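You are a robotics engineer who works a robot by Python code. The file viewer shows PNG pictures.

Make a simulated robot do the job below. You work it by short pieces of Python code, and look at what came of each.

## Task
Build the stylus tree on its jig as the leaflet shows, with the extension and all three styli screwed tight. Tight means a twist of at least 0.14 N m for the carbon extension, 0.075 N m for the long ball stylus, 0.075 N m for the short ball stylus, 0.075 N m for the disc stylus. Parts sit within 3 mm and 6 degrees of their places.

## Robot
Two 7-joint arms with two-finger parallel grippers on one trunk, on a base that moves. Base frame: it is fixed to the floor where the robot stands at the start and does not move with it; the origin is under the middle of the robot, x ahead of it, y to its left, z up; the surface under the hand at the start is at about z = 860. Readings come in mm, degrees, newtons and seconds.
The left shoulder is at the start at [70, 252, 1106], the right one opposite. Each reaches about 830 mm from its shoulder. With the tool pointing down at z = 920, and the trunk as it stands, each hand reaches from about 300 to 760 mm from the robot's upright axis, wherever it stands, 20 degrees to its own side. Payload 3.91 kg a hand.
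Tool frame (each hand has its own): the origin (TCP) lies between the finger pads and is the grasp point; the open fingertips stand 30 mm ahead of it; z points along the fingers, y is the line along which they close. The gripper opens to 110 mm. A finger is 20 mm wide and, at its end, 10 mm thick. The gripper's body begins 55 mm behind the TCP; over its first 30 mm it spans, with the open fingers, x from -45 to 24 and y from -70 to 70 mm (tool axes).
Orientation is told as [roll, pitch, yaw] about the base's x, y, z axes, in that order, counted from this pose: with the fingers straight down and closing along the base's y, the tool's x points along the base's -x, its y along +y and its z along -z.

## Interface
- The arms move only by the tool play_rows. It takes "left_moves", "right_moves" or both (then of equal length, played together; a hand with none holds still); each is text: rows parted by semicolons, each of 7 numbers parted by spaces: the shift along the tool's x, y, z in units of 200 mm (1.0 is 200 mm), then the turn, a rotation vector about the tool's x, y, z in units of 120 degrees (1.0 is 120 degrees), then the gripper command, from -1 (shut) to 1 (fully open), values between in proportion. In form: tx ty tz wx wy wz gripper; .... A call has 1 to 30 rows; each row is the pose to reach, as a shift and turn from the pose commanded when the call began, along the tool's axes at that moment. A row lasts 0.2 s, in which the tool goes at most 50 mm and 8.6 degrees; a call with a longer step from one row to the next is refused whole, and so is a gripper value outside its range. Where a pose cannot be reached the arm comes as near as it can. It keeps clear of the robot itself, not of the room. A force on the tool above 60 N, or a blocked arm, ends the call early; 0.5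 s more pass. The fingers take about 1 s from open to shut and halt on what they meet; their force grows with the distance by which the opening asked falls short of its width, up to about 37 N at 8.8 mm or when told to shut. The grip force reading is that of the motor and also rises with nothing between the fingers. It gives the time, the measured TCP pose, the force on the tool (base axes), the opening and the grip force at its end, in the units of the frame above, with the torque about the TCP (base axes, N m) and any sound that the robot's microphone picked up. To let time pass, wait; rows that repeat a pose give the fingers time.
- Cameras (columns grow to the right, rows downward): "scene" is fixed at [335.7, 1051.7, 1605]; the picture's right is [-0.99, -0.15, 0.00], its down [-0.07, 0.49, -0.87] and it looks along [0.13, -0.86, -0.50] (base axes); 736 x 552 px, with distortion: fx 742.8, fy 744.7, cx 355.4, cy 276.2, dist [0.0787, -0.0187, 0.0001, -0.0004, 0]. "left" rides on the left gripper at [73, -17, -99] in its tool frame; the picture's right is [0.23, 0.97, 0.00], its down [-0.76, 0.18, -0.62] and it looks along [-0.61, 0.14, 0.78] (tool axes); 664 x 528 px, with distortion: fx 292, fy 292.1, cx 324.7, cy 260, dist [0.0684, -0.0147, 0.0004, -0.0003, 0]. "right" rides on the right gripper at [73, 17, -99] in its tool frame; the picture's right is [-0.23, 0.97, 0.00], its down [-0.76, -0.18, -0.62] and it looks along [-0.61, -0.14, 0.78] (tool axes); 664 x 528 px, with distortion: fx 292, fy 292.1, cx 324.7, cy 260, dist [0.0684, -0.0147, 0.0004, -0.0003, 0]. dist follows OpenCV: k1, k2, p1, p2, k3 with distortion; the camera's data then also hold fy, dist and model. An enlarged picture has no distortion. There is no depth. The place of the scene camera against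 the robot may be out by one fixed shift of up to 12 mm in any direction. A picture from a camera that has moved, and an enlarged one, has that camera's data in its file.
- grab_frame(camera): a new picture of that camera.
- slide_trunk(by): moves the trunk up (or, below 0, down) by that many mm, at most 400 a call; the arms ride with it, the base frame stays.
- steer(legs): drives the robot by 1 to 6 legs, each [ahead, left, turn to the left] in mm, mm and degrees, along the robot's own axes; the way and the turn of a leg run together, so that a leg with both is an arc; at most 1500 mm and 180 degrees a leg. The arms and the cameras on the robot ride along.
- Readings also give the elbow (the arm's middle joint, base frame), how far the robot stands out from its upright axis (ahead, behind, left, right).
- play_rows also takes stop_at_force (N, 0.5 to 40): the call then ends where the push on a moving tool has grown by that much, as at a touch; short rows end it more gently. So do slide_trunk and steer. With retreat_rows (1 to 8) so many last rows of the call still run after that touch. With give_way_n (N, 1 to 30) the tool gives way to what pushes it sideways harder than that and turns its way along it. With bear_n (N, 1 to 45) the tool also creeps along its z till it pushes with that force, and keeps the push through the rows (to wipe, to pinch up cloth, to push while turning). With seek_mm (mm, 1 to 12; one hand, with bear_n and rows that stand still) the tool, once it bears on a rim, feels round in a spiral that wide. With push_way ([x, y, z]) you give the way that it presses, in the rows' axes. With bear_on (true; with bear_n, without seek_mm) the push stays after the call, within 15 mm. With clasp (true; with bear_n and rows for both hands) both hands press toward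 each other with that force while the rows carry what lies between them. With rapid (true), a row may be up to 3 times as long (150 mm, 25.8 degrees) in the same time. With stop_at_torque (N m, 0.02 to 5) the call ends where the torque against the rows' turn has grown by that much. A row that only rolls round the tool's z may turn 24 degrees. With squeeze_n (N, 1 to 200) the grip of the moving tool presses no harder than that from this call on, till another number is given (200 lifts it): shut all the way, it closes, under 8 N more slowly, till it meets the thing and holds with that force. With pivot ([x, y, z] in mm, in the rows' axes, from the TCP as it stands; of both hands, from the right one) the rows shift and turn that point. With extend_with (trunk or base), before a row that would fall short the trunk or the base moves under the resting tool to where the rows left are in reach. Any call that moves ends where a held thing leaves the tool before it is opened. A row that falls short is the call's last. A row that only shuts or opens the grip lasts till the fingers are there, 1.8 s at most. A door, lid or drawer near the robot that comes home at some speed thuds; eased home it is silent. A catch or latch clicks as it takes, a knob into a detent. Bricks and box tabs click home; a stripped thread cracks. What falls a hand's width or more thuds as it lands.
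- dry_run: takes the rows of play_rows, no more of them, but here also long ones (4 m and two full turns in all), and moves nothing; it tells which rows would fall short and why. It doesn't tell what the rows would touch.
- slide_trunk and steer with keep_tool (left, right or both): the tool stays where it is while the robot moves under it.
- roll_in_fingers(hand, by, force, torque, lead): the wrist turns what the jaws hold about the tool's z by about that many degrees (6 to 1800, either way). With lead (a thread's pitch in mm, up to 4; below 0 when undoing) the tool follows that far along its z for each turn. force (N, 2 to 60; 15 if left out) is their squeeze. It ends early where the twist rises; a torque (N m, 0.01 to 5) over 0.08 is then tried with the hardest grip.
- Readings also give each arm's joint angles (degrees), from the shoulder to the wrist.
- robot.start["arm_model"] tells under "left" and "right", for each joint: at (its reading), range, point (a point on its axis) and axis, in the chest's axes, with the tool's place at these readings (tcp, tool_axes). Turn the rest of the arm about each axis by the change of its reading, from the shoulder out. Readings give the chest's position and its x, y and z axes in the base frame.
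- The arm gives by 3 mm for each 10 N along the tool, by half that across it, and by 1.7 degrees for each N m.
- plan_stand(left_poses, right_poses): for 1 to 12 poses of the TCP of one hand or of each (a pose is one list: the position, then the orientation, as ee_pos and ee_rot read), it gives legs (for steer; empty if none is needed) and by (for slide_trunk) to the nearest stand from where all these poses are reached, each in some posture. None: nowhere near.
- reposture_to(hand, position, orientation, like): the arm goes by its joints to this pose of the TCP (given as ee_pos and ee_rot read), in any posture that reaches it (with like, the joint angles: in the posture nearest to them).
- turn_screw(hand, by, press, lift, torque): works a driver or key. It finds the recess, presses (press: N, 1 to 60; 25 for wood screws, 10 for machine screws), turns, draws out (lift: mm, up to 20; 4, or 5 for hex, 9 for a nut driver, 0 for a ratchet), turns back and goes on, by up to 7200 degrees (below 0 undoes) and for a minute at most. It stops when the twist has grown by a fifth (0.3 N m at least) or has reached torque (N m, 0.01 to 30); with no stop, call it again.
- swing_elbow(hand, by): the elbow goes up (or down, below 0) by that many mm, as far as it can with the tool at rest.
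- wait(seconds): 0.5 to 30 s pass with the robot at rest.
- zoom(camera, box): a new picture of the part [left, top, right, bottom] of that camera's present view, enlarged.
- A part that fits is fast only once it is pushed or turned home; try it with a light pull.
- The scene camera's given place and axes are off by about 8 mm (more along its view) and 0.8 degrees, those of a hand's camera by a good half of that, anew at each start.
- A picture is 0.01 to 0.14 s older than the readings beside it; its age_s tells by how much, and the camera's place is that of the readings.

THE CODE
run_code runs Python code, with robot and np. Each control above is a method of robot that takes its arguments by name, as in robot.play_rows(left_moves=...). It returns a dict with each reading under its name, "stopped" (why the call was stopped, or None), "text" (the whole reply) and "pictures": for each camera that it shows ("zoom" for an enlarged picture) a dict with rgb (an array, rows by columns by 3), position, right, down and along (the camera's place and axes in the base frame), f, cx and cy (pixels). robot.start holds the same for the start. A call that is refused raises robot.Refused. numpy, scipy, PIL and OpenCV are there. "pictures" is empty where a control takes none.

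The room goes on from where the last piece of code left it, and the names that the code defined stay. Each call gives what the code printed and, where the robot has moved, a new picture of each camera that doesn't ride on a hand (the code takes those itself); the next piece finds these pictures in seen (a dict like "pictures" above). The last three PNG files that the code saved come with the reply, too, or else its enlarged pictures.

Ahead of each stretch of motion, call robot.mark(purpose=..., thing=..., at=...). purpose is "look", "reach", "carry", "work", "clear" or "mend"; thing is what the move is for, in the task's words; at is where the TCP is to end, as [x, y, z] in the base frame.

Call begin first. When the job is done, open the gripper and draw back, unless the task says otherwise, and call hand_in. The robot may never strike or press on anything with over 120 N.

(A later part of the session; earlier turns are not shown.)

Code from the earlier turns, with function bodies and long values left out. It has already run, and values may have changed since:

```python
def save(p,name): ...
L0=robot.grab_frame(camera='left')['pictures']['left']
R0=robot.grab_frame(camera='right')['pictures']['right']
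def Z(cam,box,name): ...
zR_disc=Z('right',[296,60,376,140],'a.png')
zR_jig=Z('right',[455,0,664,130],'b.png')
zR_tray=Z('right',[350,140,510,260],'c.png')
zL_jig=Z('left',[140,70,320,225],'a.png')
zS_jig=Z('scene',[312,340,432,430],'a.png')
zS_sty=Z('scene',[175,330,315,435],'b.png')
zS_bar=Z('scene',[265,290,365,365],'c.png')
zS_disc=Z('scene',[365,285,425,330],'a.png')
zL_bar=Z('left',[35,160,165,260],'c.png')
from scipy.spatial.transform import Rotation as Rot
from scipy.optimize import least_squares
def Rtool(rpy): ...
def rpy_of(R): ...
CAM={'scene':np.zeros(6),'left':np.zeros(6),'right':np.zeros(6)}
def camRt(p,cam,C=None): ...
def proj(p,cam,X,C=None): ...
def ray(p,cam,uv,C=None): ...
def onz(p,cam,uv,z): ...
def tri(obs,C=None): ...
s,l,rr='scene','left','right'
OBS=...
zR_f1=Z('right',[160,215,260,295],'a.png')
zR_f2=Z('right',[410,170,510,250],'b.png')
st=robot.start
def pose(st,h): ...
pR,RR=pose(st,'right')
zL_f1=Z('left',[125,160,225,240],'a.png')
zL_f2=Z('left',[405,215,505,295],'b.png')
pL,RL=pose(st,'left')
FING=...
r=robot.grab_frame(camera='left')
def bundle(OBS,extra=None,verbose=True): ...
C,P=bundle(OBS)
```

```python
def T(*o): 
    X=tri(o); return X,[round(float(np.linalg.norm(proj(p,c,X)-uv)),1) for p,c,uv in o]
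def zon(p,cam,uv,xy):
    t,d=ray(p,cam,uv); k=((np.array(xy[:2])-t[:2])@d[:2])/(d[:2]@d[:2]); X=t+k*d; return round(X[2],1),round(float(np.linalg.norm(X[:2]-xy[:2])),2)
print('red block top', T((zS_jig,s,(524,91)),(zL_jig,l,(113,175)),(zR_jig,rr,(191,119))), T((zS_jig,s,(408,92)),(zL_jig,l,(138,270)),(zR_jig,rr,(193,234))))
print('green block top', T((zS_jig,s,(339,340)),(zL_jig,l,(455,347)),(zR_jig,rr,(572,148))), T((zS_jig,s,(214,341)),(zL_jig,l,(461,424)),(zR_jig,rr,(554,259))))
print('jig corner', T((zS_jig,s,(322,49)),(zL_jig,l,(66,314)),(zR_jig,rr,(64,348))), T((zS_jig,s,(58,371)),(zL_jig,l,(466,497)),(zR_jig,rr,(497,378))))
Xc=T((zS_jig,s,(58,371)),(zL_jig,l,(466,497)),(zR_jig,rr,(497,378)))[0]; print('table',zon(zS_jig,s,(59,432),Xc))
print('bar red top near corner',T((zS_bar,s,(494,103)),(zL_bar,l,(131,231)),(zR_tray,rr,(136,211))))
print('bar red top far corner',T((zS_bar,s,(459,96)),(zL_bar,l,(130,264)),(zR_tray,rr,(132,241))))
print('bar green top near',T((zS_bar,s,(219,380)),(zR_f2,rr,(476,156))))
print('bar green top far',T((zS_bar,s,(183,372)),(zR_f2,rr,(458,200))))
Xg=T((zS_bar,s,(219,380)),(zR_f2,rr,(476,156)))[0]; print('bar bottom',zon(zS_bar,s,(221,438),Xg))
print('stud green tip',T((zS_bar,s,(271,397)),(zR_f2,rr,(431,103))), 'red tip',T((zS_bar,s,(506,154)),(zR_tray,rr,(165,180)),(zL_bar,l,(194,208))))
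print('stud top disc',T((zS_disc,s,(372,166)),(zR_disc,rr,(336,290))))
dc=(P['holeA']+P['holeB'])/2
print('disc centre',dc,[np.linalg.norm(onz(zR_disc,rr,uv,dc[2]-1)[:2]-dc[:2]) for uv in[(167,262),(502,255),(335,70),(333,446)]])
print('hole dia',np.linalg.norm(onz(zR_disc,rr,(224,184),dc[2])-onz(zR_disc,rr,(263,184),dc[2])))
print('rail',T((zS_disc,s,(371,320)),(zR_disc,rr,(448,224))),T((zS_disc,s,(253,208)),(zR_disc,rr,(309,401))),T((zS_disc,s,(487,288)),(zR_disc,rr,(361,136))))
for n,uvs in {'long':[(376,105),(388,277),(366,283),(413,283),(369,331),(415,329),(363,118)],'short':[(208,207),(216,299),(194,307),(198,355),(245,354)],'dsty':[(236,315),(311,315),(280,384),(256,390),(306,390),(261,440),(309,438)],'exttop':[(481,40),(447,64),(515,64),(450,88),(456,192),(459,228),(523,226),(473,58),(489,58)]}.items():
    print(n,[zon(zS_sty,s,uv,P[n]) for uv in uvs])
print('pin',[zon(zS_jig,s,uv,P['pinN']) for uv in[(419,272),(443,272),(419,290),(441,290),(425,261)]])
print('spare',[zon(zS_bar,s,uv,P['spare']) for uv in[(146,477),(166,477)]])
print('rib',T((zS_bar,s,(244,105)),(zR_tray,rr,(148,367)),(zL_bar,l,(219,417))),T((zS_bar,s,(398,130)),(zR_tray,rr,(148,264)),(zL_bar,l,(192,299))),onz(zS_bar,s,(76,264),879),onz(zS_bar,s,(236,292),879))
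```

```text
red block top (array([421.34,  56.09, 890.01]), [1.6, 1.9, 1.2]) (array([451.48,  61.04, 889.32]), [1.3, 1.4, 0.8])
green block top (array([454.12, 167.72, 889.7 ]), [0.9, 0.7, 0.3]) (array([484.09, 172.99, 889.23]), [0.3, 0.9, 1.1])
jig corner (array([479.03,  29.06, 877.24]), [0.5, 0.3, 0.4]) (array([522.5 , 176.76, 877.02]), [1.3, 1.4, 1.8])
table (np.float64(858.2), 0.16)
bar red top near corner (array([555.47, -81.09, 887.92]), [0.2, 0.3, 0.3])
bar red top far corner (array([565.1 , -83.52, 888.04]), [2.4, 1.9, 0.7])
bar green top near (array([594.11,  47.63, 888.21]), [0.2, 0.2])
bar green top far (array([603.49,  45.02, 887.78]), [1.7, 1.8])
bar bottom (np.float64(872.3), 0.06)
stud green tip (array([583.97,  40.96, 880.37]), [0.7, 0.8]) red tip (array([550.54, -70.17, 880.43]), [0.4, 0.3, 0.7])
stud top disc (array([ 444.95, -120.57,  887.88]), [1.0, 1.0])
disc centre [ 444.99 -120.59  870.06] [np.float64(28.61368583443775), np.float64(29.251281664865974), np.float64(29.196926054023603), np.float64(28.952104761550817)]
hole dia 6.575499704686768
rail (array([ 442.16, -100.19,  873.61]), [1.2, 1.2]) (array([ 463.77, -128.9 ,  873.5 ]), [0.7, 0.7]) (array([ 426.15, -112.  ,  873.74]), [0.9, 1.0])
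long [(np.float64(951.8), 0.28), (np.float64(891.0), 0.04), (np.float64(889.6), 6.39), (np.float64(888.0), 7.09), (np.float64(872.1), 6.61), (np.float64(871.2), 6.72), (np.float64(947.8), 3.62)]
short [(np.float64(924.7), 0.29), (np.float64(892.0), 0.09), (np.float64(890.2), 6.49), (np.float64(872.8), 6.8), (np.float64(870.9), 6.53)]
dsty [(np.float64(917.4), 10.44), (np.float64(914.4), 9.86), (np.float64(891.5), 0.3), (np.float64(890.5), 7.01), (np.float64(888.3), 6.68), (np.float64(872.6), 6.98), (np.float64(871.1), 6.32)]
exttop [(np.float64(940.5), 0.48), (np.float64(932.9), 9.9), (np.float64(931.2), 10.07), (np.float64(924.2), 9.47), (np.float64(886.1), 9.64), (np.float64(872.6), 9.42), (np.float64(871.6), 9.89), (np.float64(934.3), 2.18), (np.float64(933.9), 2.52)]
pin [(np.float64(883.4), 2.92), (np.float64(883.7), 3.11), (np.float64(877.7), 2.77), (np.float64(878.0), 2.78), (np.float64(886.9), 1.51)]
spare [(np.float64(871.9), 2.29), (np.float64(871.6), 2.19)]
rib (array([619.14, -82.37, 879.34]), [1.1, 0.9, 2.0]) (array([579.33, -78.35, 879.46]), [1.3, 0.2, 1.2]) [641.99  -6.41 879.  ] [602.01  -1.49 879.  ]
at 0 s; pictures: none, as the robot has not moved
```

```python
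from scipy.spatial.transform import Slerp
def orth(M):
    U,_,Vt=np.linalg.svd(M); return U@Vt
def mount(h):
    sg=1 if h=='right' else -1
    return orth(np.array([[-sg*0.228,0.9737,0],[-0.7615,-sg*0.1778,-0.6234],[-0.6069,-sg*0.1425,0.7819]]).T), np.array([72.7,sg*17.0,-99.3])
def tool_of(p,h):
    Rm,tm=mount(h); Rc=orth(np.stack([p['right'],p['down'],p['along']],1)); R=Rc@Rm.T
    return np.array(p['position'])-R@tm,R
def now(h): return tool_of(robot.grab_frame(camera=h)['pictures'][h],h)
for h in(l,rr):
    p,R=now(h); print(h,p,rpy_of(R))
def g_of(w): return float(np.clip(w/55-1,-1,1))
def row(p0,R0,p,R,w):
    t=R0.T@(np.asarray(p,float)-p0)/200; r=Rot.from_matrix(R0.T@R).as_rotvec(degrees=True)/120
    return ' '.join('%.5f'%v for v in [*t,*r,g_of(w)])
def rows(p0,R0,L): return '; '.join(row(p0,R0,*x) for x in L)
def Ryaw(y): return Rtool([0,0,y])
def rot(ax,deg): return Rot.from_rotvec(np.asarray(ax,float)/np.linalg.norm(ax)*np.radians(deg)).as_matrix()
yawJ=-16.3; yawT=-16.7
uT=np.array([np.cos(np.radians(yawT)),np.sin(np.radians(yawT)),0]); vT=np.array([-uT[1],uT[0],0]); ez=np.array([0,0,1.])
jc=(P['pinN']+P['pinF'])/2
barG=np.array([598.8,46.3,880]); hole=barG-55*vT; print('hole',hole,'jig',jc)
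def dry(Lw=None,Rw=None):
    kw={}
    if Lw: kw['left_moves']=rows(*now(l),Lw)
    if Rw: kw['right_moves']=rows(*now(rr),Rw)
    r=robot.dry_run(**kw); print(r['text']); return r
# arm model
AM=robot.start['arm_model']
def fk(h,q,st):
    m=AM[h]; R=np.eye(3); t=np.zeros(3); pts=[]
    for i in range(7):
        pt=np.array(m['point'][i]); pts.append(R@pt+t)
        Ri=rot(m['axis'][i],q[i]-m['at'][i]); t=t+R@(pt-Ri@pt); R=R@Ri
    Rc=np.array(st['chest axes']).T; pc=np.array(st['chest position'])
    return Rc@(R@np.array(m['tcp'])+t)+pc, Rc@R@np.array(m['tool_axes']).T, [Rc@x+pc for x in pts]
def ik(h,p,R,q0,st):
    lo,hi=np.array(AM[h]['range']).T; q0=np.clip(q0,lo+.5,hi-.5)
    def f(q):
        a,b,_=fk(h,q,st); return np.r_[a-p,Rot.from_matrix(orth(b)@R.T).as_rotvec(degrees=True)*5,(q-q0)*0.02,((q-(lo+hi)/2)/((hi-lo)/2))**5*1.0]
    so=least_squares(f,q0,bounds=(lo,hi)); return so.x,np.linalg.norm(so.fun[:6]),fk(h,so.x,st)[2]
for h in (l,rr): 
    a,b,c=fk(h,st[h+'_joint angles'],st); print(a,rpy_of(orth(b)),c[3],c[5])
RP=Ryaw(yawT-90); pP=hole+25*vT+ez*26
def handover(H,a,sQ=-42,dyaw=0):
    Rb=rot(ez,dyaw)@rot(vT,a)
    pl=H+Rb@(pP-hole); Rl=Rb@RP
    Rq=rot(ez,dyaw)@rot(vT,a-90); Rr=Rq@RP; pr=H+Rq@(sQ*vT+ez*22)
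    return pl,Rl,pr,Rr
for H in ([560,-10,980],[590,0,1000],[540,30,1000]):
  for a in (20,35,45,60):
    pl,Rl,pr,Rr=handover(np.array(H,float),a)
    ql,el,ptl=ik(l,pl,Rl,np.array(st['left_joint angles'])+[0,0,0,0,0,0,-100],st); qr,er,ptr=ik(rr,pr,Rr,np.array(st['right_joint angles'])+[0,0,0,0,0,0,100],st)
    print(H,a,ql.round(),round(el,1),qr.round(),round(er,1))
print(ik(l,pP,RP,np.array(st['left_joint angles'])+[0,0,0,0,0,0,-100],st))
print(ik(rr,np.r_[jc[:2],910],RP,np.array(st['right_joint angles'])+[0,0,0,0,0,0,100],st))
print(ik(l,np.r_[P['short'][:2],905],RP,np.array(st['left_joint angles'])+[0,0,0,0,0,0,-100],st))
```

```text
left [ 371.05  220.31 1141.97] [ 0.01  0.03 -0.01]
right [ 454.32 -136.85 1148.94] [-0.07 -0.01 -0.01]
hole [583.    -6.38 880.  ] jig [455.48 123.86 887.03]
[ 372.26  221.67 1141.04] [-0.12  0.    0.09] [ 294.09  485.85 1191.28] [ 372.27  221.98 1331.05]
[ 454.57 -135.87 1148.19] [-0.06  0.01  0.05] [ 357.58 -393.24 1198.55] [ 454.56 -135.67 1338.1 ]
[560, -10, 980] 20 [ 129.   -8.  -95.   34.  110. -112.  -62.] 0.1 [ 137.    7. -115.  116. -141.  105.   38.] 0.0
[560, -10, 980] 35 [ 134.  -18. -147.   22.  161. -115.  -76.] 32.8 [ 133.   13. -104.  114. -131.  100.   27.] 0.0
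[560, -10, 980] 45 [ 136.  -16. -147.   30.  163. -115.  -74.] 64.7 [ 132.   16.  -98.  111. -123.   97.   20.] 0.0
[560, -10, 980] 60 [ 136.  -13. -143.   39.  164. -115.  -70.] 114.1 [ 130.   18.  -92.  103. -109.   95.   11.] 0.0
[590, 0, 1000] 20 [ 130.  -17. -108.   11.  117. -115.  -77.] 11.1 [ 137.    8. -112.  110. -141.  102.   31.] 0.0
[590, 0, 1000] 35 [ 135.  -17. -147.   21.  159. -115.  -78.] 55.1 [ 134.   12. -102.  107. -130.   97.   21.] 0.0
[590, 0, 1000] 45 [ 137.  -15. -147.   28.  162. -115.  -76.] 86.8 [ 133.   14.  -97.  103. -121.   95.   15.] 0.0
[590, 0, 1000] 60 [ 137.  -12. -146.   38.  164. -115.  -72.] 136.0 [ 132.   15.  -92.   94. -108.   94.    5.] 0.0
[540, 30, 1000] 20 [ 132.    4.  -95.   53.  114. -111.  -55.] 0.0 [ 140.   -0. -113.  114. -133.  106.   40.] 0.0
[540, 30, 1000] 35 [ 140.  -14. -147.   31.  161. -115.  -77.] 10.7 [ 137.    6. -103.  111. -124.  102.   30.] 0.0
[540, 30, 1000] 45 [ 141.  -12. -147.   38.  163. -115.  -75.] 44.3 [ 136.    9.  -98.  108. -117.   99.   24.] 0.0
[540, 30, 1000] 60 [ 140.   -9. -145.   46.  164. -115.  -72.] 95.7 [ 134.   11.  -92.  101. -105.   96.   15.] 0.0
(array([119.38,   6.91, -91.9 ,  65.42,  90.86, -88.31, -48.21]), np.float64(0.015775293750203406), [array([  70.14,  183.3 , 1105.21]), array([  70.14,  253.3 , 1105.21]), array([ 169.21,  265.31, 1105.36]), array([ 404.1 ,  263.6 , 1104.64]), array([ 481.03,  195.49, 1102.24]), array([ 590.17,   17.48, 1096.01]), array([ 590.16,   17.56, 1041.07])])
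(array([118.89,  -7.23, -90.46,  77.32, -90.31,  89.52,  11.26]), np.float64(0.007480022788385655), [array([  70.14, -180.7 , 1105.21]), array([  70.14, -250.7 , 1105.21]), array([ 169.16, -238.09, 1104.54]), array([ 396.49, -179.  , 1102.68]), array([ 435.65,  -84.07, 1101.69]), array([ 455.47,  123.88, 1099.92]), array([ 455.49,  123.88, 1044.99])])
(array([119.02,  15.52, -91.82,  44.74,  91.15, -88.47, -77.5 ]), np.float64(0.03430045860832285), [array([  70.14,  183.3 , 1105.21]), array([  70.14,  253.3 , 1105.21]), array([ 166.3 ,  280.01, 1104.75]), array([ 398.78,  313.5 , 1102.61]), array([ 499.21,  291.73, 1100.64]), array([ 681.5 ,  189.87, 1095.01]), array([ 681.45,  189.94, 1040.07])])
at 0 s; pictures: none, as the robot has not moved
```

```python
for H in ([520,20,980],[500,30,990]):
 for dy in (0,17,35):
  for a in (35,45):
    pl,Rl,pr,Rr=handover(np.array(H,float),a,dyaw=dy)
    ql,el,ptl=ik(l,pl,Rl,np.array(st['left_joint angles'])+[0,0,0,0,0,0,-100],st); qr,er,ptr=ik(rr,pr,Rr,np.array(st['right_joint angles'])+[0,0,0,0,0,0,100],st)
    print(H,dy,a,ql.round(),round(el,1),qr.round(),round(er,1),ptl[5].round(),ptr[5].round())
pl,Rl,pr,Rr=handover(np.array([510,20,985.]),38,dyaw=17)
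pR0,RR0=now(rr)
r=dry([(pP+60*ez,RP,40),(pP,RP,40),(pP+60*ez,RP,10),(pl,Rl,10),(pl,Rl,10)],[(pR0,RR0,40),(pR0,RR0,40),(pr-60*Rr[:,2]+[0,-80,0],Rr,40),(pr-50*Rr[:,2],Rr,40),(pr,Rr,40)])
print(r.keys())
```

```text
[520, 20, 980] 0 35 [ 136.  -10. -127.   36.  144. -115.  -68.] 0.2 [ 136.    7. -105.  116. -125.  103.   35.] 0.0 [ 646.    8. 1157.] [ 342.   30. 1102.]
[520, 20, 980] 0 45 [ 139.  -13. -147.   38.  164. -115.  -74.] 28.7 [ 134.   10.  -99.  113. -118.  100.   28.] 0.0 [ 646.   12. 1135.] [ 364.   23. 1130.]
[520, 20, 980] 17 35 [ 127.    2.  -97.   46.  126. -115.  -40.] 0.0 [ 130.   18. -100.  123. -138.   95.   17.] 0.0 [ 644.   46. 1157.] [ 347.  -23. 1102.]
[520, 20, 980] 17 45 [ 135.   -7. -137.   36.  164. -115.  -56.] 10.4 [ 128.   19.  -94.  119. -127.   93.   10.] 0.0 [ 662.   50. 1133.] [ 370.  -23. 1130.]
[520, 20, 980] 35 35 [ 124.   11.  -88.   59.  125. -107.  -17.] 0.0 [ 121.   28.  -92.  126. -145.   80.   -5.] 0.0 [ 630.   83. 1157.] [ 368.  -74. 1102.]
[520, 20, 980] 35 45 [ 121.    8.  -88.   48.  131. -114.  -21.] 0.0 [ 122.   27.  -88.  120. -130.   80.  -11.] 0.0 [ 657.   92. 1133.] [ 391.  -67. 1130.]
[500, 30, 990] 0 35 [ 135.   -1. -111.   49.  133. -115.  -57.] 0.1 [ 139.    4. -105.  117. -121.  104.   38.] 0.0 [ 626.   18. 1167.] [ 322.   40. 1112.]
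[500, 30, 990] 0 45 [ 141.  -12. -146.   43.  164. -115.  -72.] 15.3 [ 137.    8.  -99.  115. -115.  101.   31.] 0.0 [ 639.   16. 1144.] [ 344.   33. 1140.]
[500, 30, 990] 17 35 [ 128.    8.  -94.   57.  127. -114.  -34.] 0.0 [ 132.   15. -100.  125. -135.   97.   20.] 0.0 [ 624.   56. 1167.] [ 327.  -13. 1112.]
[500, 30, 990] 17 45 [ 136.   -2. -125.   44.  156. -115.  -49.] 0.2 [ 131.   17.  -94.  121. -125.   95.   13.] 0.0 [ 652.   56. 1143.] [ 350.  -13. 1140.]
[500, 30, 990] 35 35 [ 124.   16.  -87.   67.  127. -106.  -13.] 0.0 [ 123.   26.  -92.  128. -143.   83.   -2.] 0.0 [ 610.   93. 1167.] [ 348.  -64. 1112.]
[500, 30, 990] 35 45 [ 122.   13.  -87.   58.  133. -111.  -16.] 0.0 [ 124.   25.  -88.  123. -129.   83.   -8.] 0.0 [ 637.  102. 1143.] [ 371.  -57. 1140.]
every row is in reach
dict_keys(['stopped', 'text', 'every row is in reach', 'pictures'])
at 0 s; pictures: scene
```

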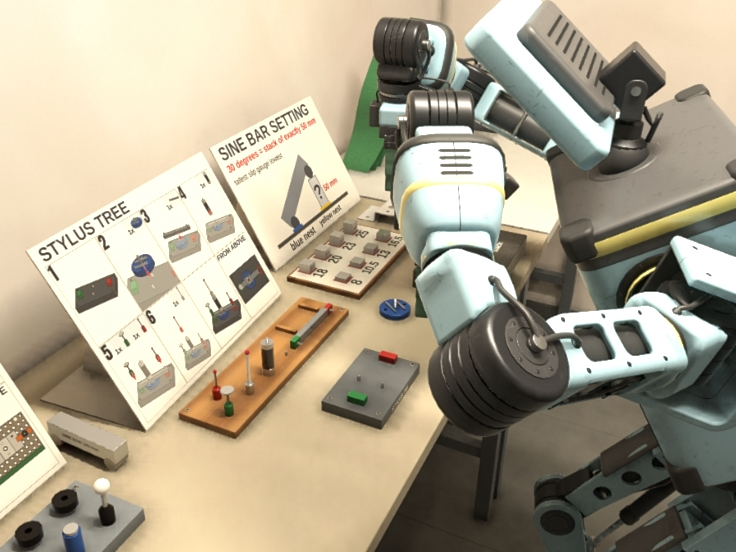

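```python
def path(p0,R0,w0,way,vmax=40,wmax=7.5,n=None,blend=0.35):
    """smooth path through waypoints [(p,R,w)], corners rounded; list of (p,R,w)"""
    ps=np.array([p0]+[np.asarray(x[0],float) for x in way]); Rs=Rot.from_matrix([R0]+[x[1] for x in way]); ws=np.array([w0]+[x[2] for x in way],float)
    seg=[max(np.linalg.norm(ps[i+1]-ps[i])/vmax,np.degrees((Rs[i].inv()*Rs[i+1]).magnitude())/wmax,1e-3) for i in range(len(way))]
    tt=np.r_[0,np.cumsum(seg)]; sl=Slerp(tt,Rs)
    if n is None: n=int(min(30,np.ceil(tt[-1]+1.5)))
    v=np.ones(n)
    if n>=3 and n>=tt[-1]*0.9+1: v[0]=.5; v[-1]=.4
    if n>=5 and n>=tt[-1]*0.9+1.4: v[-2]=.75
    u=np.clip(np.cumsum(v)/v.sum()*tt[-1],0,tt[-1]); out=[]
    for t in u:
        p=np.array([np.interp(t,tt,ps[:,k]) for k in range(3)])
        for i in range(1,len(way)):
            b=blend*min(seg[i-1],seg[i])
            if abs(t-tt[i])<b:
                v0=(ps[i]-ps[i-1])/seg[i-1]; v1=(ps[i+1]-ps[i])/seg[i]; x=t-tt[i]
                p=ps[i]+v0*x+(v1-v0)*(x+b)**2/(4*b)
        out.append((p,sl(t).as_matrix(),np.interp(t,tt,ws)))
    return out
W={'left':110,'right':110}; CMD={h:now(h) for h in (l,rr)}; LOG=[]
def show(r,hs):
    global last; last=r
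    if r.get('stopped'): print('STOPPED:',r['stopped'])
    for h in hs:
        p,R=now(h); LOG.append((h,p,R,np.array(r[h+'_ee_pos']),Rtool(r[h+'_ee_rot'])))
        print(h,'t',r['t'],'cam-pose',p,rpy_of(R),'read',r[h+'_ee_pos'],r[h+'_ee_rot'],'F',r[h+'_force'],'M',r[h+'_wrist_torque'],'w',r[h+'_width'],'gf',r[h+'_grasp_force'],'q',r[h+'_joint angles'])
    known=('t:','left_','right_','trunk travel','robot x','stands out','chest')
    for ln in r['text'].split('\n'):
        if not ln.startswith(known): print('  >',ln)
def go(hold=0,vmax=40,wmax=7.5,n=None,dryonly=False,opts={},**ways):
    Ls={h:path(*CMD[h],W[h],w,vmax,wmax,n) for h,w in ways.items()}
    n=max(len(x) for x in Ls.values())
    Ls={h:path(*CMD[h],W[h],w,vmax,wmax,n) for h,w in ways.items()}
    kw={h+'_moves':rows(*CMD[h],L+[L[-1]]*hold) for h,L in Ls.items()}
    d=robot.dry_run(**kw)
    if 'every row is in reach' not in d['text'] or dryonly: print('DRY:',n,d['text']); return None
    r=robot.play_rows(**kw,**opts)
    for h in ways:
        W[h]=Ls[h][-1][2]
        CMD[h]=now(h) if (r.get('stopped') or 'bear_n' in opts or 'give_way_n' in opts) else (Ls[h][-1][0],Ls[h][-1][1])
    show(r,ways); return r
def rawuv(p,cam,X):
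    R,t=camRt(p,cam); x=(np.asarray(X,float)-t)@R; a=x[:2]/x[2]; r2=a@a; a=a*(1+p['dist'][0]*r2+p['dist'][1]*r2*r2)
    return np.array([p['f']*a[0]+p['cx'],p['fy']*a[1]+p['cy']]),x[2]
def look(cam,X,wmm=None,name=None,wpx=None):
    p=robot.grab_frame(camera=cam)['pictures'][cam]; uv,d=rawuv(p,cam,X); H,Wd=p['rgb'].shape[:2]
    w=min(wpx or max(wmm*p['f']/d,Wd/6.5),Wd); h=w*H/Wd
    x0=np.clip(uv[0]-w/2,0,Wd-w); y0=np.clip(uv[1]-h/2,0,H-h)
    z=robot.zoom(camera=cam,box=[int(x0),int(y0),int(x0+w),int(y0+h)])['pictures']['zoom']
    if name: save(z,name)
    return z
dry(None,[(np.r_[dc[:2],940],Ryaw(-53.1),78),(np.r_[jc[:2],935],Ryaw(-106.3),58),(np.r_[jc[:2],908],Ryaw(-106.3),58)])
robot.mark(purpose='reach',thing='blue disc of the stylus tree',at=[float(dc[0]),float(dc[1]),890.])
r=go(right=[(np.r_[dc[:2],935],Ryaw(-53.1),78)])
z1_disc=look(rr,dc,85,'a.png')
save(robot.grab_frame(camera=rr)['pictures'][rr],'b.png')
for n in('holeA','holeB'): print(n,proj(z1_disc,rr,P[n]))
```

```text
every row is in reach
right t 2.5 cam-pose [ 444.17 -120.25  934.57] [  0.06  -0.14 -53.03] read [444.5, -122.1, 935.0] [0.1, 0.0, -53.1] F [1.2, -0.4, -0.5] M [0.01, -0.02, 0.01] w 76.9 gf 0.0 q [127.1, 34.6, -95.3, 114.5, -84.7, 86.6, -47.5]
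  > right joints allow a turn about the tool's z of: [220.0, -120.0]
holeA [489.19 230.5 ]
holeB [183.17 296.08]
at 3 s; pictures: scene, a.png, b.png
```

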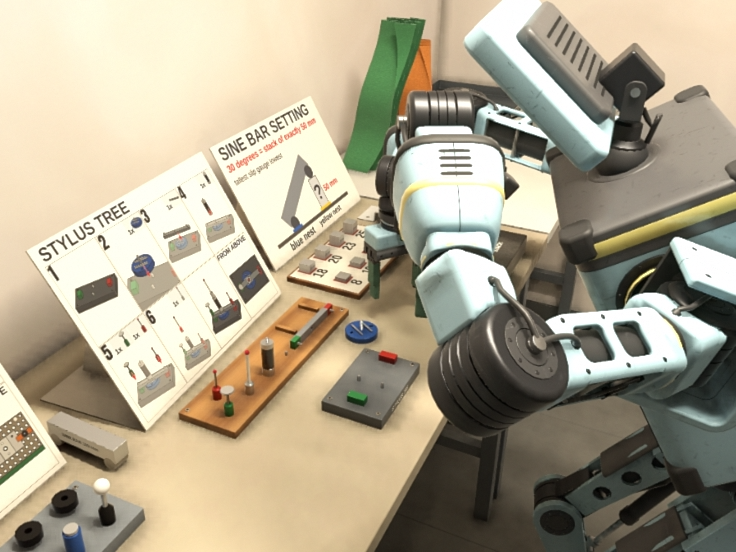

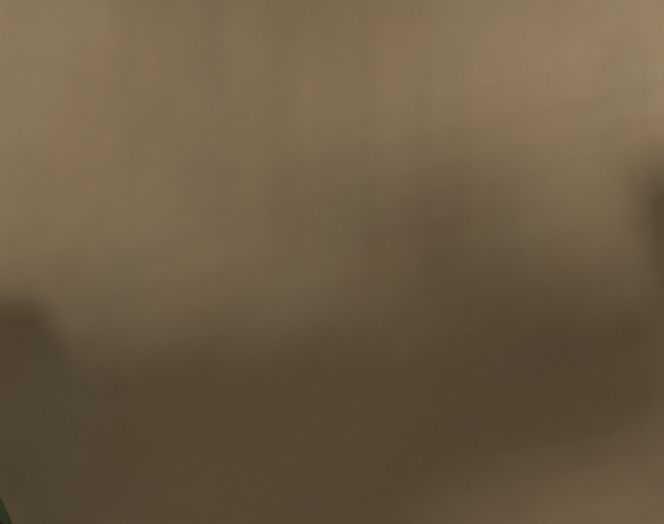

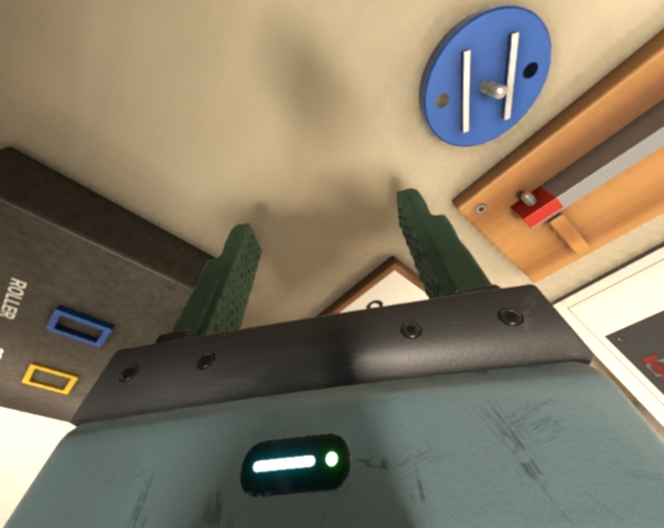

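```python
z1_disc=Z('right',[395,0,585,152],'a.png')
zS_disc2=Z('scene',[332,308,392,353],'b.png')
z1_bar=Z('right',[440,130,640,290],'c.png')
print(proj(z1_bar,rr,P['tR']))
```

```text
[154.42 258.9 ]
at 3 s; pictures: a.png, b.png, c.png
```

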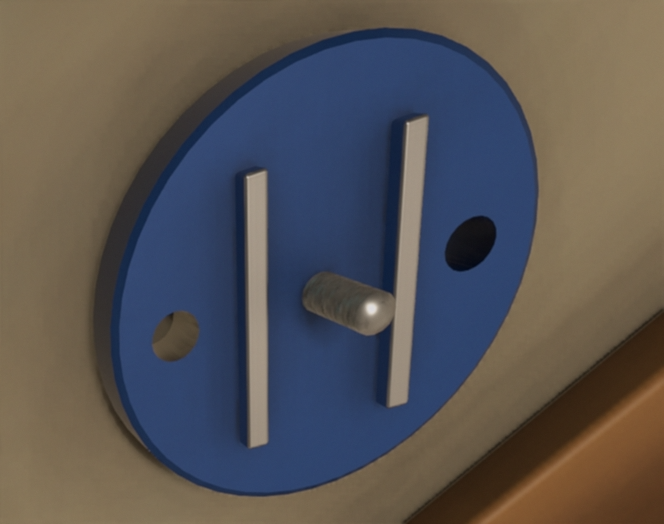

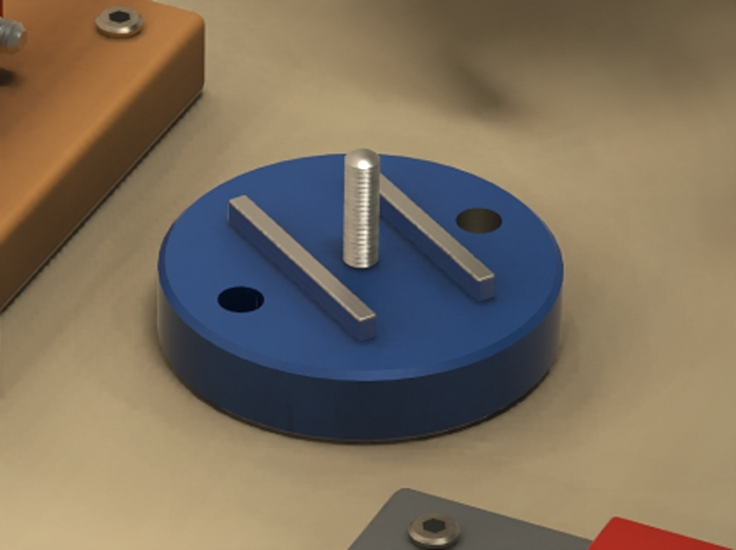

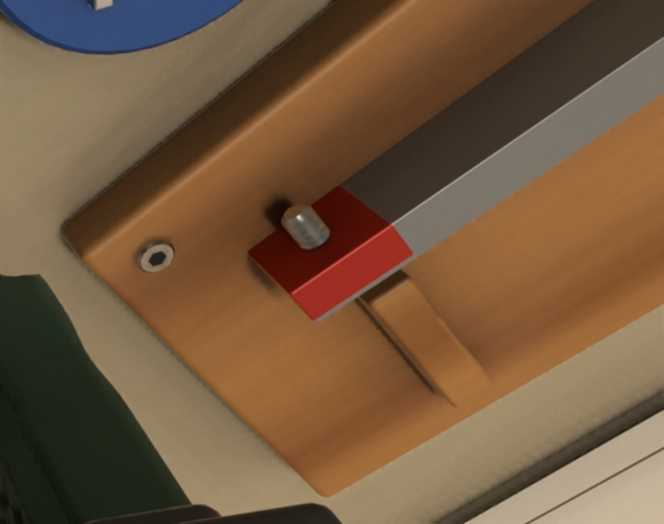

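```python
OBS['tR'].append((z1_bar,rr,(157,257)))
OBS['holeA2']=[(zS_disc2,s,(240.5,299)),(z1_disc,rr,(470.5,243))]
OBS['holeB2']=[(zS_disc2,s,(478.5,220)),(z1_disc,rr,(176,336))]
OBS['barRn']=[(zS_bar,s,(494,103)),(zL_bar,l,(131,231)),(zR_tray,rr,(136,211)),(z1_bar,rr,(291,293))]
pL,RL=tool_of(L0,l); pR,RR=tool_of(R0,rr)
ex=lambda C,P:[(P['holeA2'][2]-P['holeA'][2])/0.1,(P['holeB2'][2]-P['holeA'][2])/0.1]
C,P=bundle(OBS,ex); CAM.update(C)
dc=(P['holeA2']+P['holeB2'])/2; dv=P['holeA2']-P['holeB2']; print(dc,np.linalg.norm(dv),np.degrees(np.arctan2(dv[1],dv[0])))
e=onz(z1_bar,rr,(86,258),P['tR'][2]-1.5); print('tray corner',e,'dist disc to tray edge',(e-dc)@uT)
print('jig corner dist',np.linalg.norm(dc[:2]-[479,29]))
z=Z('scene',[332,308,392,353],'b.png'); print(np.abs(z['rgb'].astype(int)-zS_disc2['rgb']).mean())
```

```text
fing [-0.4   0.23 -2.02] [0.15 0.3  2.08] cost 13.529123587143532
scene [ 2.6   4.05 13.87  0.28 -0.47 -0.94] sd [1.87 2.56 2.23 0.08 0.08 0.09]
left [ 1.08 -2.68  7.65 -0.01 -0.33 -0.01] sd [0.3  1.32 1.77 0.08 0.09 0.05]
right [ -0.95  -0.08 -10.9    0.5    0.38   0.04] sd [0.31 1.32 1.68 0.07 0.08 0.07]
sNR [395.46  63.02 880.85] sd [0.4  0.26 2.25] [0.4, 0.9, 0.7]
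sFR [472.26  40.66 880.87] sd [0.46 0.28 2.25] [0.1, 0.4, 0.3]
sNG [433.32 192.98 880.87] sd [0.54 0.33 2.25] [0.4, 0.3]
sFG [510.24 170.51 880.86] sd [0.59 0.33 2.26] [0.2, 0.2, 0.1]
pinN [435.61 129.72 888.44] sd [0.48 0.25 2.26] [0.1, 0.5, 0.4]
pinF [474.06 118.52 888.43] sd [0.51 0.27 2.26] [0.2, 0.4, 0.2]
tR [538.61 -88.32 874.75] sd [0.54 0.41 2.27] [0.2, 0.3, 0.4, 0.5]
tG [713.97 225.47 874.75] sd [0.91 0.66 2.27] [0.1, 0.1]
long [635.29 170.48 948.73] sd [0.73 0.46 2.25] [0.3, 0.1, 0.3]
short [680.26 190.24 922.6 ] sd [0.83 0.54 2.28] [0.1, 0.3, 0.2]
dsty [650.5  223.04 917.76] sd [0.81 0.52 2.28] [0.6, 0.3, 0.4]
exttop [619.89 117.81 933.44] sd [0.68 0.41 2.24] [0.6, 0.4, 0.1]
spare [604.24  64.81 880.31] sd [0.65 0.41 2.27] [0.3, 0.4]
holeA [ 460.67 -107.83  871.45] sd [0.41 0.38 2.24] [0.2, 0.2, 0.3]
holeB [ 428.6  -131.95  871.45] sd [0.37 0.4  2.24] [0.3, 0.2]
holeA2 [509.16 -22.67 871.45] sd [0.44 0.29 2.24] [0.3, 0.3]
holeB2 [478.8  -48.9  871.44] sd [0.39 0.3  2.24] [0.4, 0.4]
barRn [554.83 -80.37 889.38] sd [0.56 0.38 2.24] [0.0, 0.3, 0.7, 0.6]
[493.98 -35.78 871.44] 40.122473297671995 40.832897021922115
tray corner [527.26 -94.44 873.25] dist disc to tray edge 48.73273370132692
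jig corner dist 66.49162903166571
0.8800658761528327
at 3 s; pictures: b.png
```

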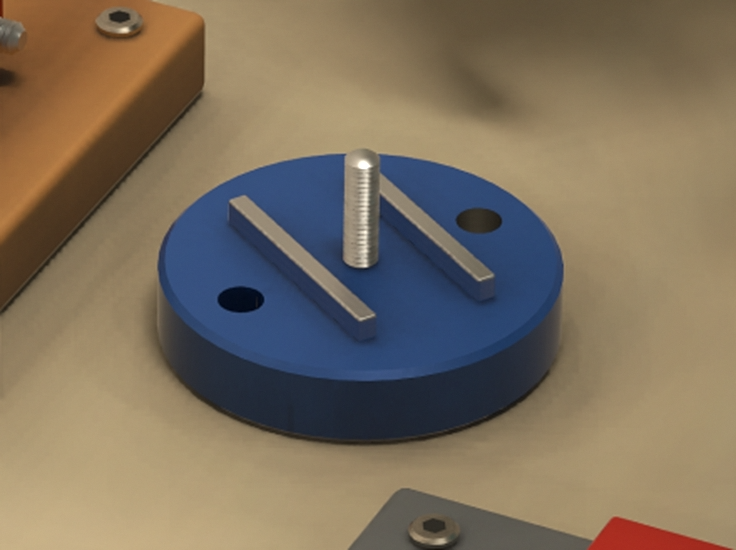

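```python
robot.mark(purpose='reach',thing='blue disc of the stylus tree',at=[float(dc[0]),float(dc[1]),890.5])
Rd=Ryaw(40.8-90)
r=go(right=[(np.r_[dc[:2]+[-3,-5],930],Rd,76),(np.r_[dc[:2],910],Rd,76)],vmax=30)
z2_disc=look(rr,dc,95,'a.png')
for n in('holeA2','holeB2'): print(n,proj(z2_disc,rr,P[n]))
zS2=look(s,dc+[0,0,15],150,'b.png')
p,R=now(rr)
for x in(-10,10):
    for y in(-38,38): print(x,y,proj(zS2,s,p+R@[x,y,28]))
```

```text
right t 4.3 cam-pose [493.66 -34.19 910.1 ] [ -0.01   0.16 -49.1 ] read [494.9, -35.4, 910.1] [0.0, 0.1, -49.2] F [-0.2, -0.2, 0.5] M [0.0, 0.01, 0.01] w 76.9 gf 0.0 q [123.3, 18.1, -96.2, 95.0, -86.5, 84.7, -54.3]
  > right joints allow a turn about the tool's z of: [230.0, -110.0]
holeA2 [471.84 233.54]
holeB2 [197.86 289.38]
-10 -38 [469.34 239.73]
-10 38 [231.79 317.59]
10 -38 [509.28 273.6 ]
10 38 [270.06 353.3 ]
at 4 s; pictures: scene, a.png, b.png
```

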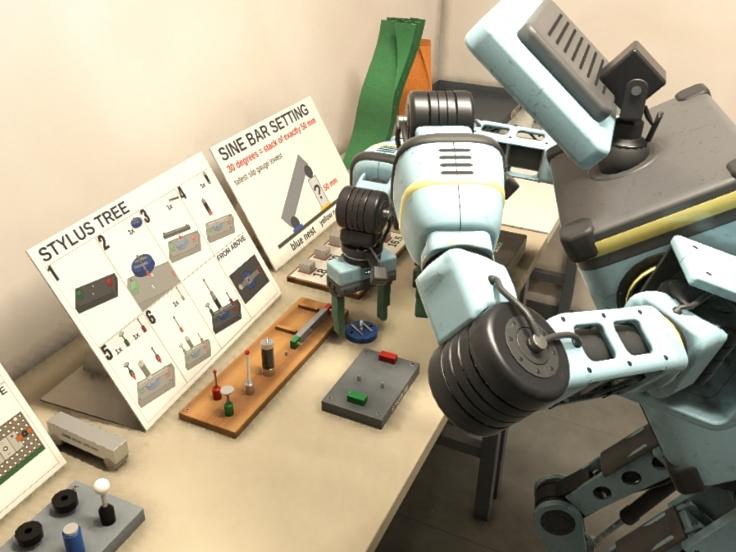

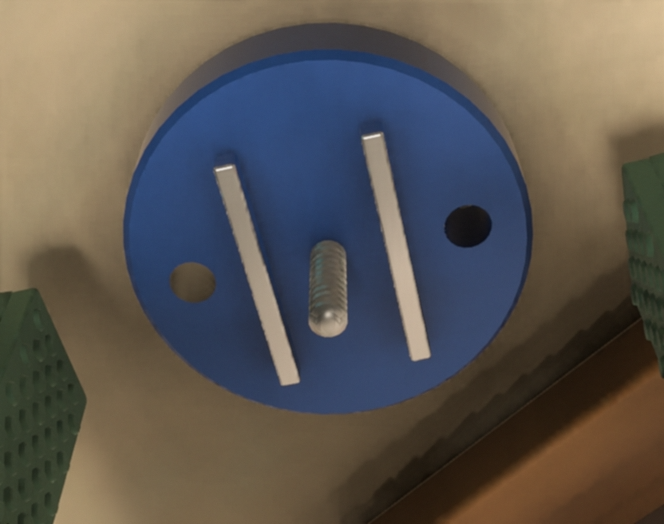

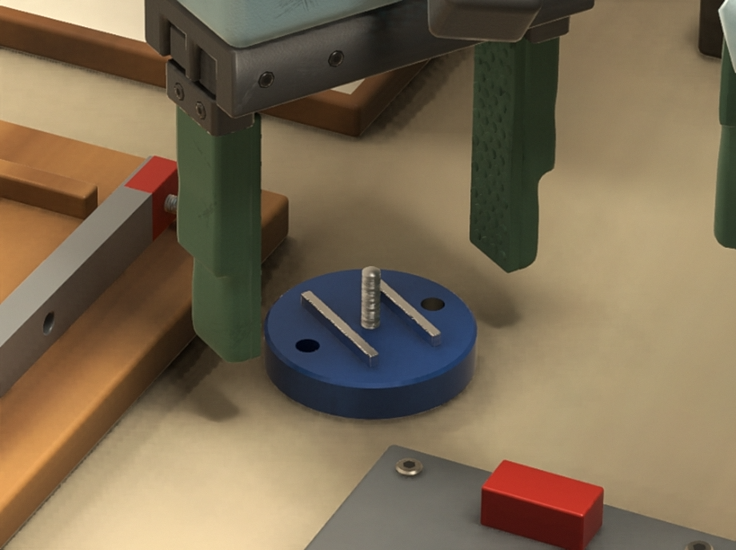

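```python
def setpose(z,h,p,R):
    Rm,tm=mount(h); Rc=R@Rm; z=dict(z); z['position']=p+R@tm; z['right'],z['down'],z['along']=Rc.T; return z
zz=setpose(z2_disc,rr,*CMD[rr])
a=onz(zz,rr,(468,226),dc[2]); b=onz(zz,rr,(193,282),dc[2]); print(a,b,(a+b)/2,np.linalg.norm(a-b),np.degrees(np.arctan2(*(a-b)[1::-1])))
tgt=(a+b)/2
def grip(h,w,n=1,**opts):
    r=robot.play_rows(**{h+'_moves':'; '.join(['0 0 0 0 0 0 %.4f'%g_of(w)]*n)},**opts); W[h]=w; show(r,[h]); return r
r=go(right=[(np.r_[tgt[:2],890.3],Rd,72)],vmax=12)
r=grip(rr,0)
z3=look(rr,dc,85,'a.png')
zS2=look(s,dc+[0,0,15],120,'b.png')
```

```text
[508.44 -23.57 871.44] [478.04 -49.67 871.44] [493.24 -36.62 871.44] 40.07095105722919 40.642083304492445
right t 5.7 cam-pose [493.04 -35.54 889.47] [  0.03   0.02 -49.12] read [493.0, -36.0, 890.6] [0.0, 0.1, -49.2] F [-0.6, 0.6, 0.1] M [0.02, 0.0, 0.01] w 71.0 gf 0.1 q [121.5, 18.1, -97.3, 95.3, -88.4, 83.2, -53.9]
  > right joints allow a turn about the tool's z of: [250.0, -110.0]
right t 6.7 cam-pose [493.02 -35.57 889.55] [  0.1    0.02 -49.13] read [493.0, -36.0, 890.6] [0.1, 0.1, -49.2] F [0.2, -0.5, -0.2] M [0.0, -0.01, 0.02] w 56.6 gf 37.0 q [121.5, 18.2, -97.3, 95.3, -88.5, 83.1, -53.8]
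  > right joints allow a turn about the tool's z of: [250.0, -110.0]
at 7 s; pictures: scene, a.png, b.png
```

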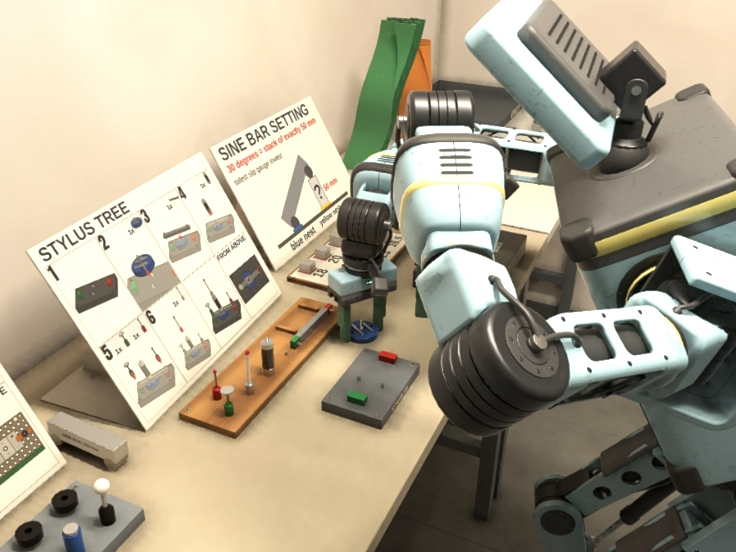

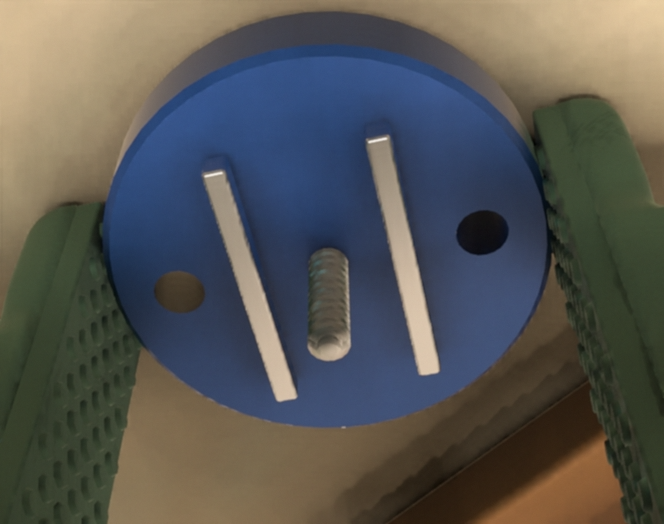

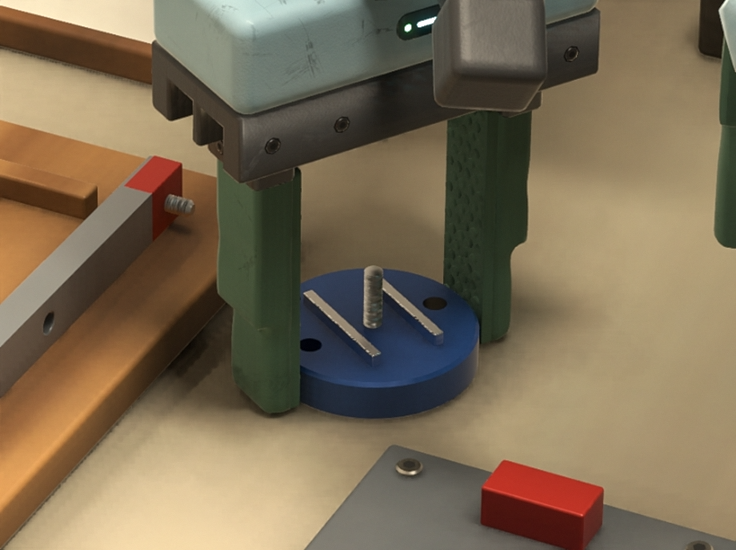

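```python
I3=np.eye(3); O3=np.zeros(3)
def intool(z,h,uv,zt): return onz(setpose(z,h,O3,I3),h,uv,zt)
ztop=890.3-dc[2]
hA=intool(z3,rr,(482.5,232),ztop); hB=intool(z3,rr,(179.5,291),ztop); print(hA,hB,np.linalg.norm(hA-hB))
hc=(hA+hB)/2; jc=(P['pinN']+P['pinF'])/2; jv=P['pinF']-P['pinN']
ang=lambda v: np.degrees(np.arctan2(v[1],v[0]))
print('jig yaw',ang(jv),ang(P['sNG']-P['sNR'])-90,ang(P['sFG']-P['sFR'])-90)
yawJ=-16.27
yw=yawJ-ang(Ryaw(0)@(hA-hB)); Rj=Ryaw(yw); pj=jc-Rj@hc; print(yw,pj)
robot.mark(purpose='carry',thing='blue disc onto the two pins of the jig',at=[float(pj[0]),float(pj[1]),909.5])
p0=CMD[rr][0]
r=go(right=[(p0+[0,0,52],Rd,0),(np.r_[pj[:2],943],Rj,0),(np.r_[pj[:2],925],Rj,0)],vmax=30)
z4=look(rr,jc,85,'a.png'); z4w=look(rr,jc,name='b.png',wpx=440)
zS3=look(s,jc,120,'c.png')
for n in('sNR','sFR','sNG','sFG','pinN','pinF'): print(n,proj(setpose(z4w,rr,*CMD[rr]),rr,P[n]))
```

```text
[-0.86 19.84 18.86] [ -0.76 -20.34  18.86] 40.17962399185734
jig yaw -16.24246089002581 -16.242248043492665 -16.307092114785874
-106.13934654351384 [455.3  124.83 907.29]
right t 9.5 cam-pose [456.07 125.63 924.51] [  -0.07    0.01 -106.12] read [456.1, 125.3, 925.8] [-0.1, -0.1, -106.2] F [-0.1, 0.0, -1.0] M [-0.01, 0.01, -0.02] w 56.6 gf 36.8 q [125.4, -7.8, -96.1, 76.7, -82.3, 84.7, 10.0]
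  > right joints allow a turn about the tool's z of: [160.0, -180.0]
sNR [288.85 393.97]
sFR [452.44 367.3 ]
sNG [165.74 103.7 ]
sFG [423.14  36.26]
pinN [281.4  265.95]
pinF [387.66 244.34]
at 9 s; pictures: scene, a.png, b.png, c.png
```

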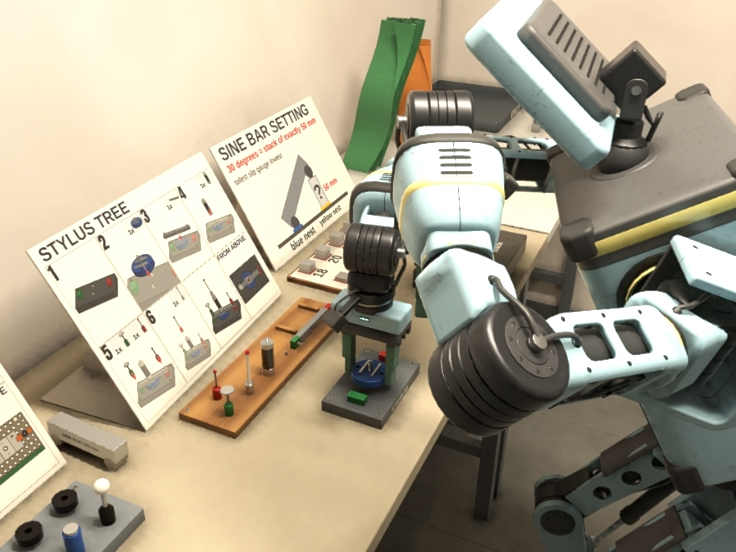

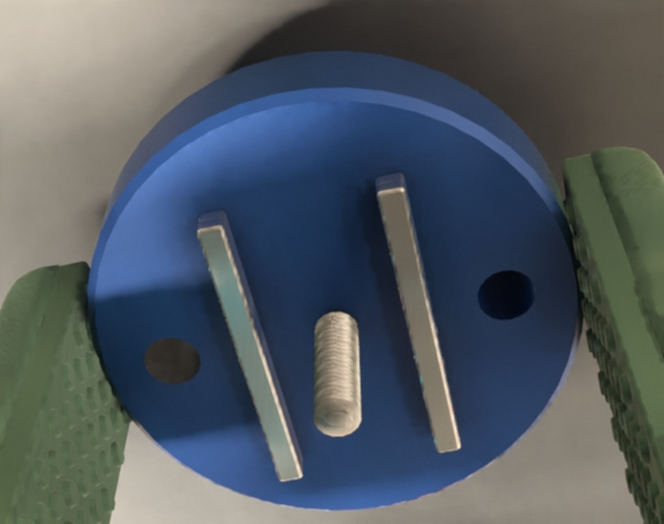

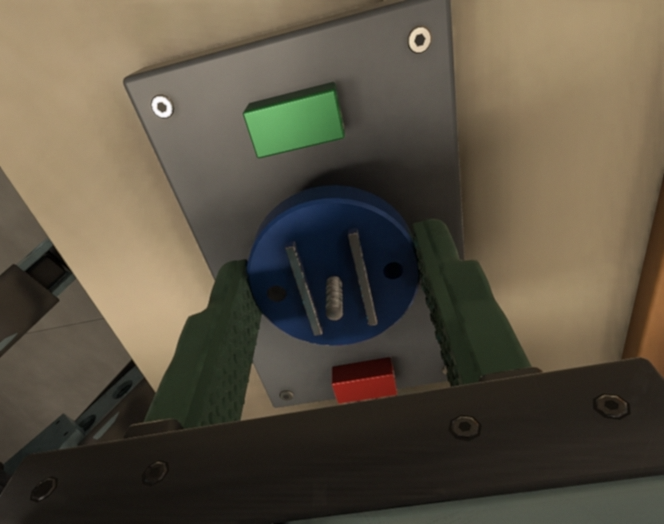

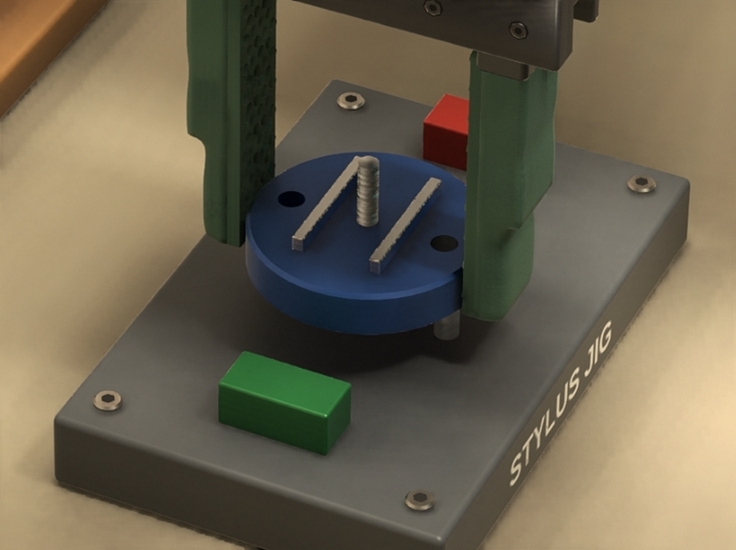

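```python
def fitpose(h,obs,rel=(),prior=None):
    """true tool pose from known points; rel: (point in tool frame, scene picture, uv)"""
    p0,R0=prior or CMD[h]
    def ps(x): return p0+x[:3],Rot.from_rotvec(np.radians(x[3:])).as_matrix()@R0
    def f(x):
        p,R=ps(x); res=[]
        for z,X,uv in obs:
            zz=setpose(z,h,p,R); sig=np.hypot(.6,.12*z['f']/np.linalg.norm(X-zz['position'])); res+=list((proj(zz,h,X)-uv)/sig)
        for xt,z,uv in rel: res+=list((proj(z,s,p+R@xt)-uv)/1.2)
        return np.r_[res,x[:3]/1.5,x[3:]/0.12]
    so=least_squares(f,np.zeros(6)); print('pose offset',so.x,'res',so.fun[:-6]); return ps(so.x)
hA2=intool(z4,rr,(506,294.5),ztop); hB2=intool(z4,rr,(172.5,360.5),ztop); print(hA2,hB2)
ob=[(z4w,P['sNR'],(286.5,395.5)),(z4w,P['sNG'],(162,106.5)),(z4w,P['sFG'],(419.5,39.5))]
pt,Rt=fitpose(rr,ob); print(pt+Rt@hA2-P['pinF'],pt+Rt@hB2-P['pinN'])
pt,Rt=fitpose(rr,ob,[(hA2,zS3,(291.5,199)),(hB2,zS3,(444,243))]); print(pt+Rt@hA2-P['pinF'],pt+Rt@hB2-P['pinN'])
for n in('sNR','sFR','sNG','sFG','pinN','pinF'): print(n,proj(zS3,s,P[n]))
```

```text
[-0.86 19.77 18.86] [ -0.92 -20.39  18.86]
pose offset [ 1.32  0.08 -0.5  -0.02  0.    0.02] res [ 0.08  0.25  0.31 -0.04 -0.24 -0.2 ]
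[ 1.32  0.07 17.21] [ 1.17 -0.04 17.21]
pose offset [ 1.32  0.08 -0.54 -0.02  0.01  0.02] res [ 0.08  0.31  0.27 -0.03 -0.18 -0.2  -0.39 -0.37  0.37  0.28]
[ 1.31  0.06 17.17] [ 1.16 -0.04 17.17]
sNR [640.7  181.61]
sFR [350.38  98.97]
sNG [419.79 498.19]
sFG [107.36 399.09]
pinN [447.27 301.95]
pinF [295.59 256.57]
at 9 s; pictures: none, as the robot has not moved
```

```python
p0=CMD[rr][0]+[-1.24,0,0]
r=go(right=[(np.r_[p0[:2],922],Rj,0),(np.r_[p0[:2],908.8],Rj,0)],vmax=3,opts=dict(stop_at_force=6),hold=2)
zS4=look(s,jc,120,'a.png'); z5w=look(rr,jc,name='b.png',wpx=440)
for n in('pinN','pinF'): print(n,proj(zS4,s,np.r_[P[n][:2],890.9]))
```

```text
right t 11.4 cam-pose [453.97 125.61 910.42] [   0.07   -0.19 -106.25] read [453.5, 125.3, 911.9] [0.0, -0.2, -106.2] F [0.7, -2.1, 1.8] M [-0.03, -0.04, -0.05] w 56.6 gf 36.6 q [124.2, -8.0, -97.2, 76.9, -83.4, 83.6, 10.4]
  > right joints allow a turn about the tool's z of: [160.0, -180.0]
pinN [447.56 293.68]
pinF [295.71 248.33]
at 11 s; pictures: scene, a.png, b.png
```

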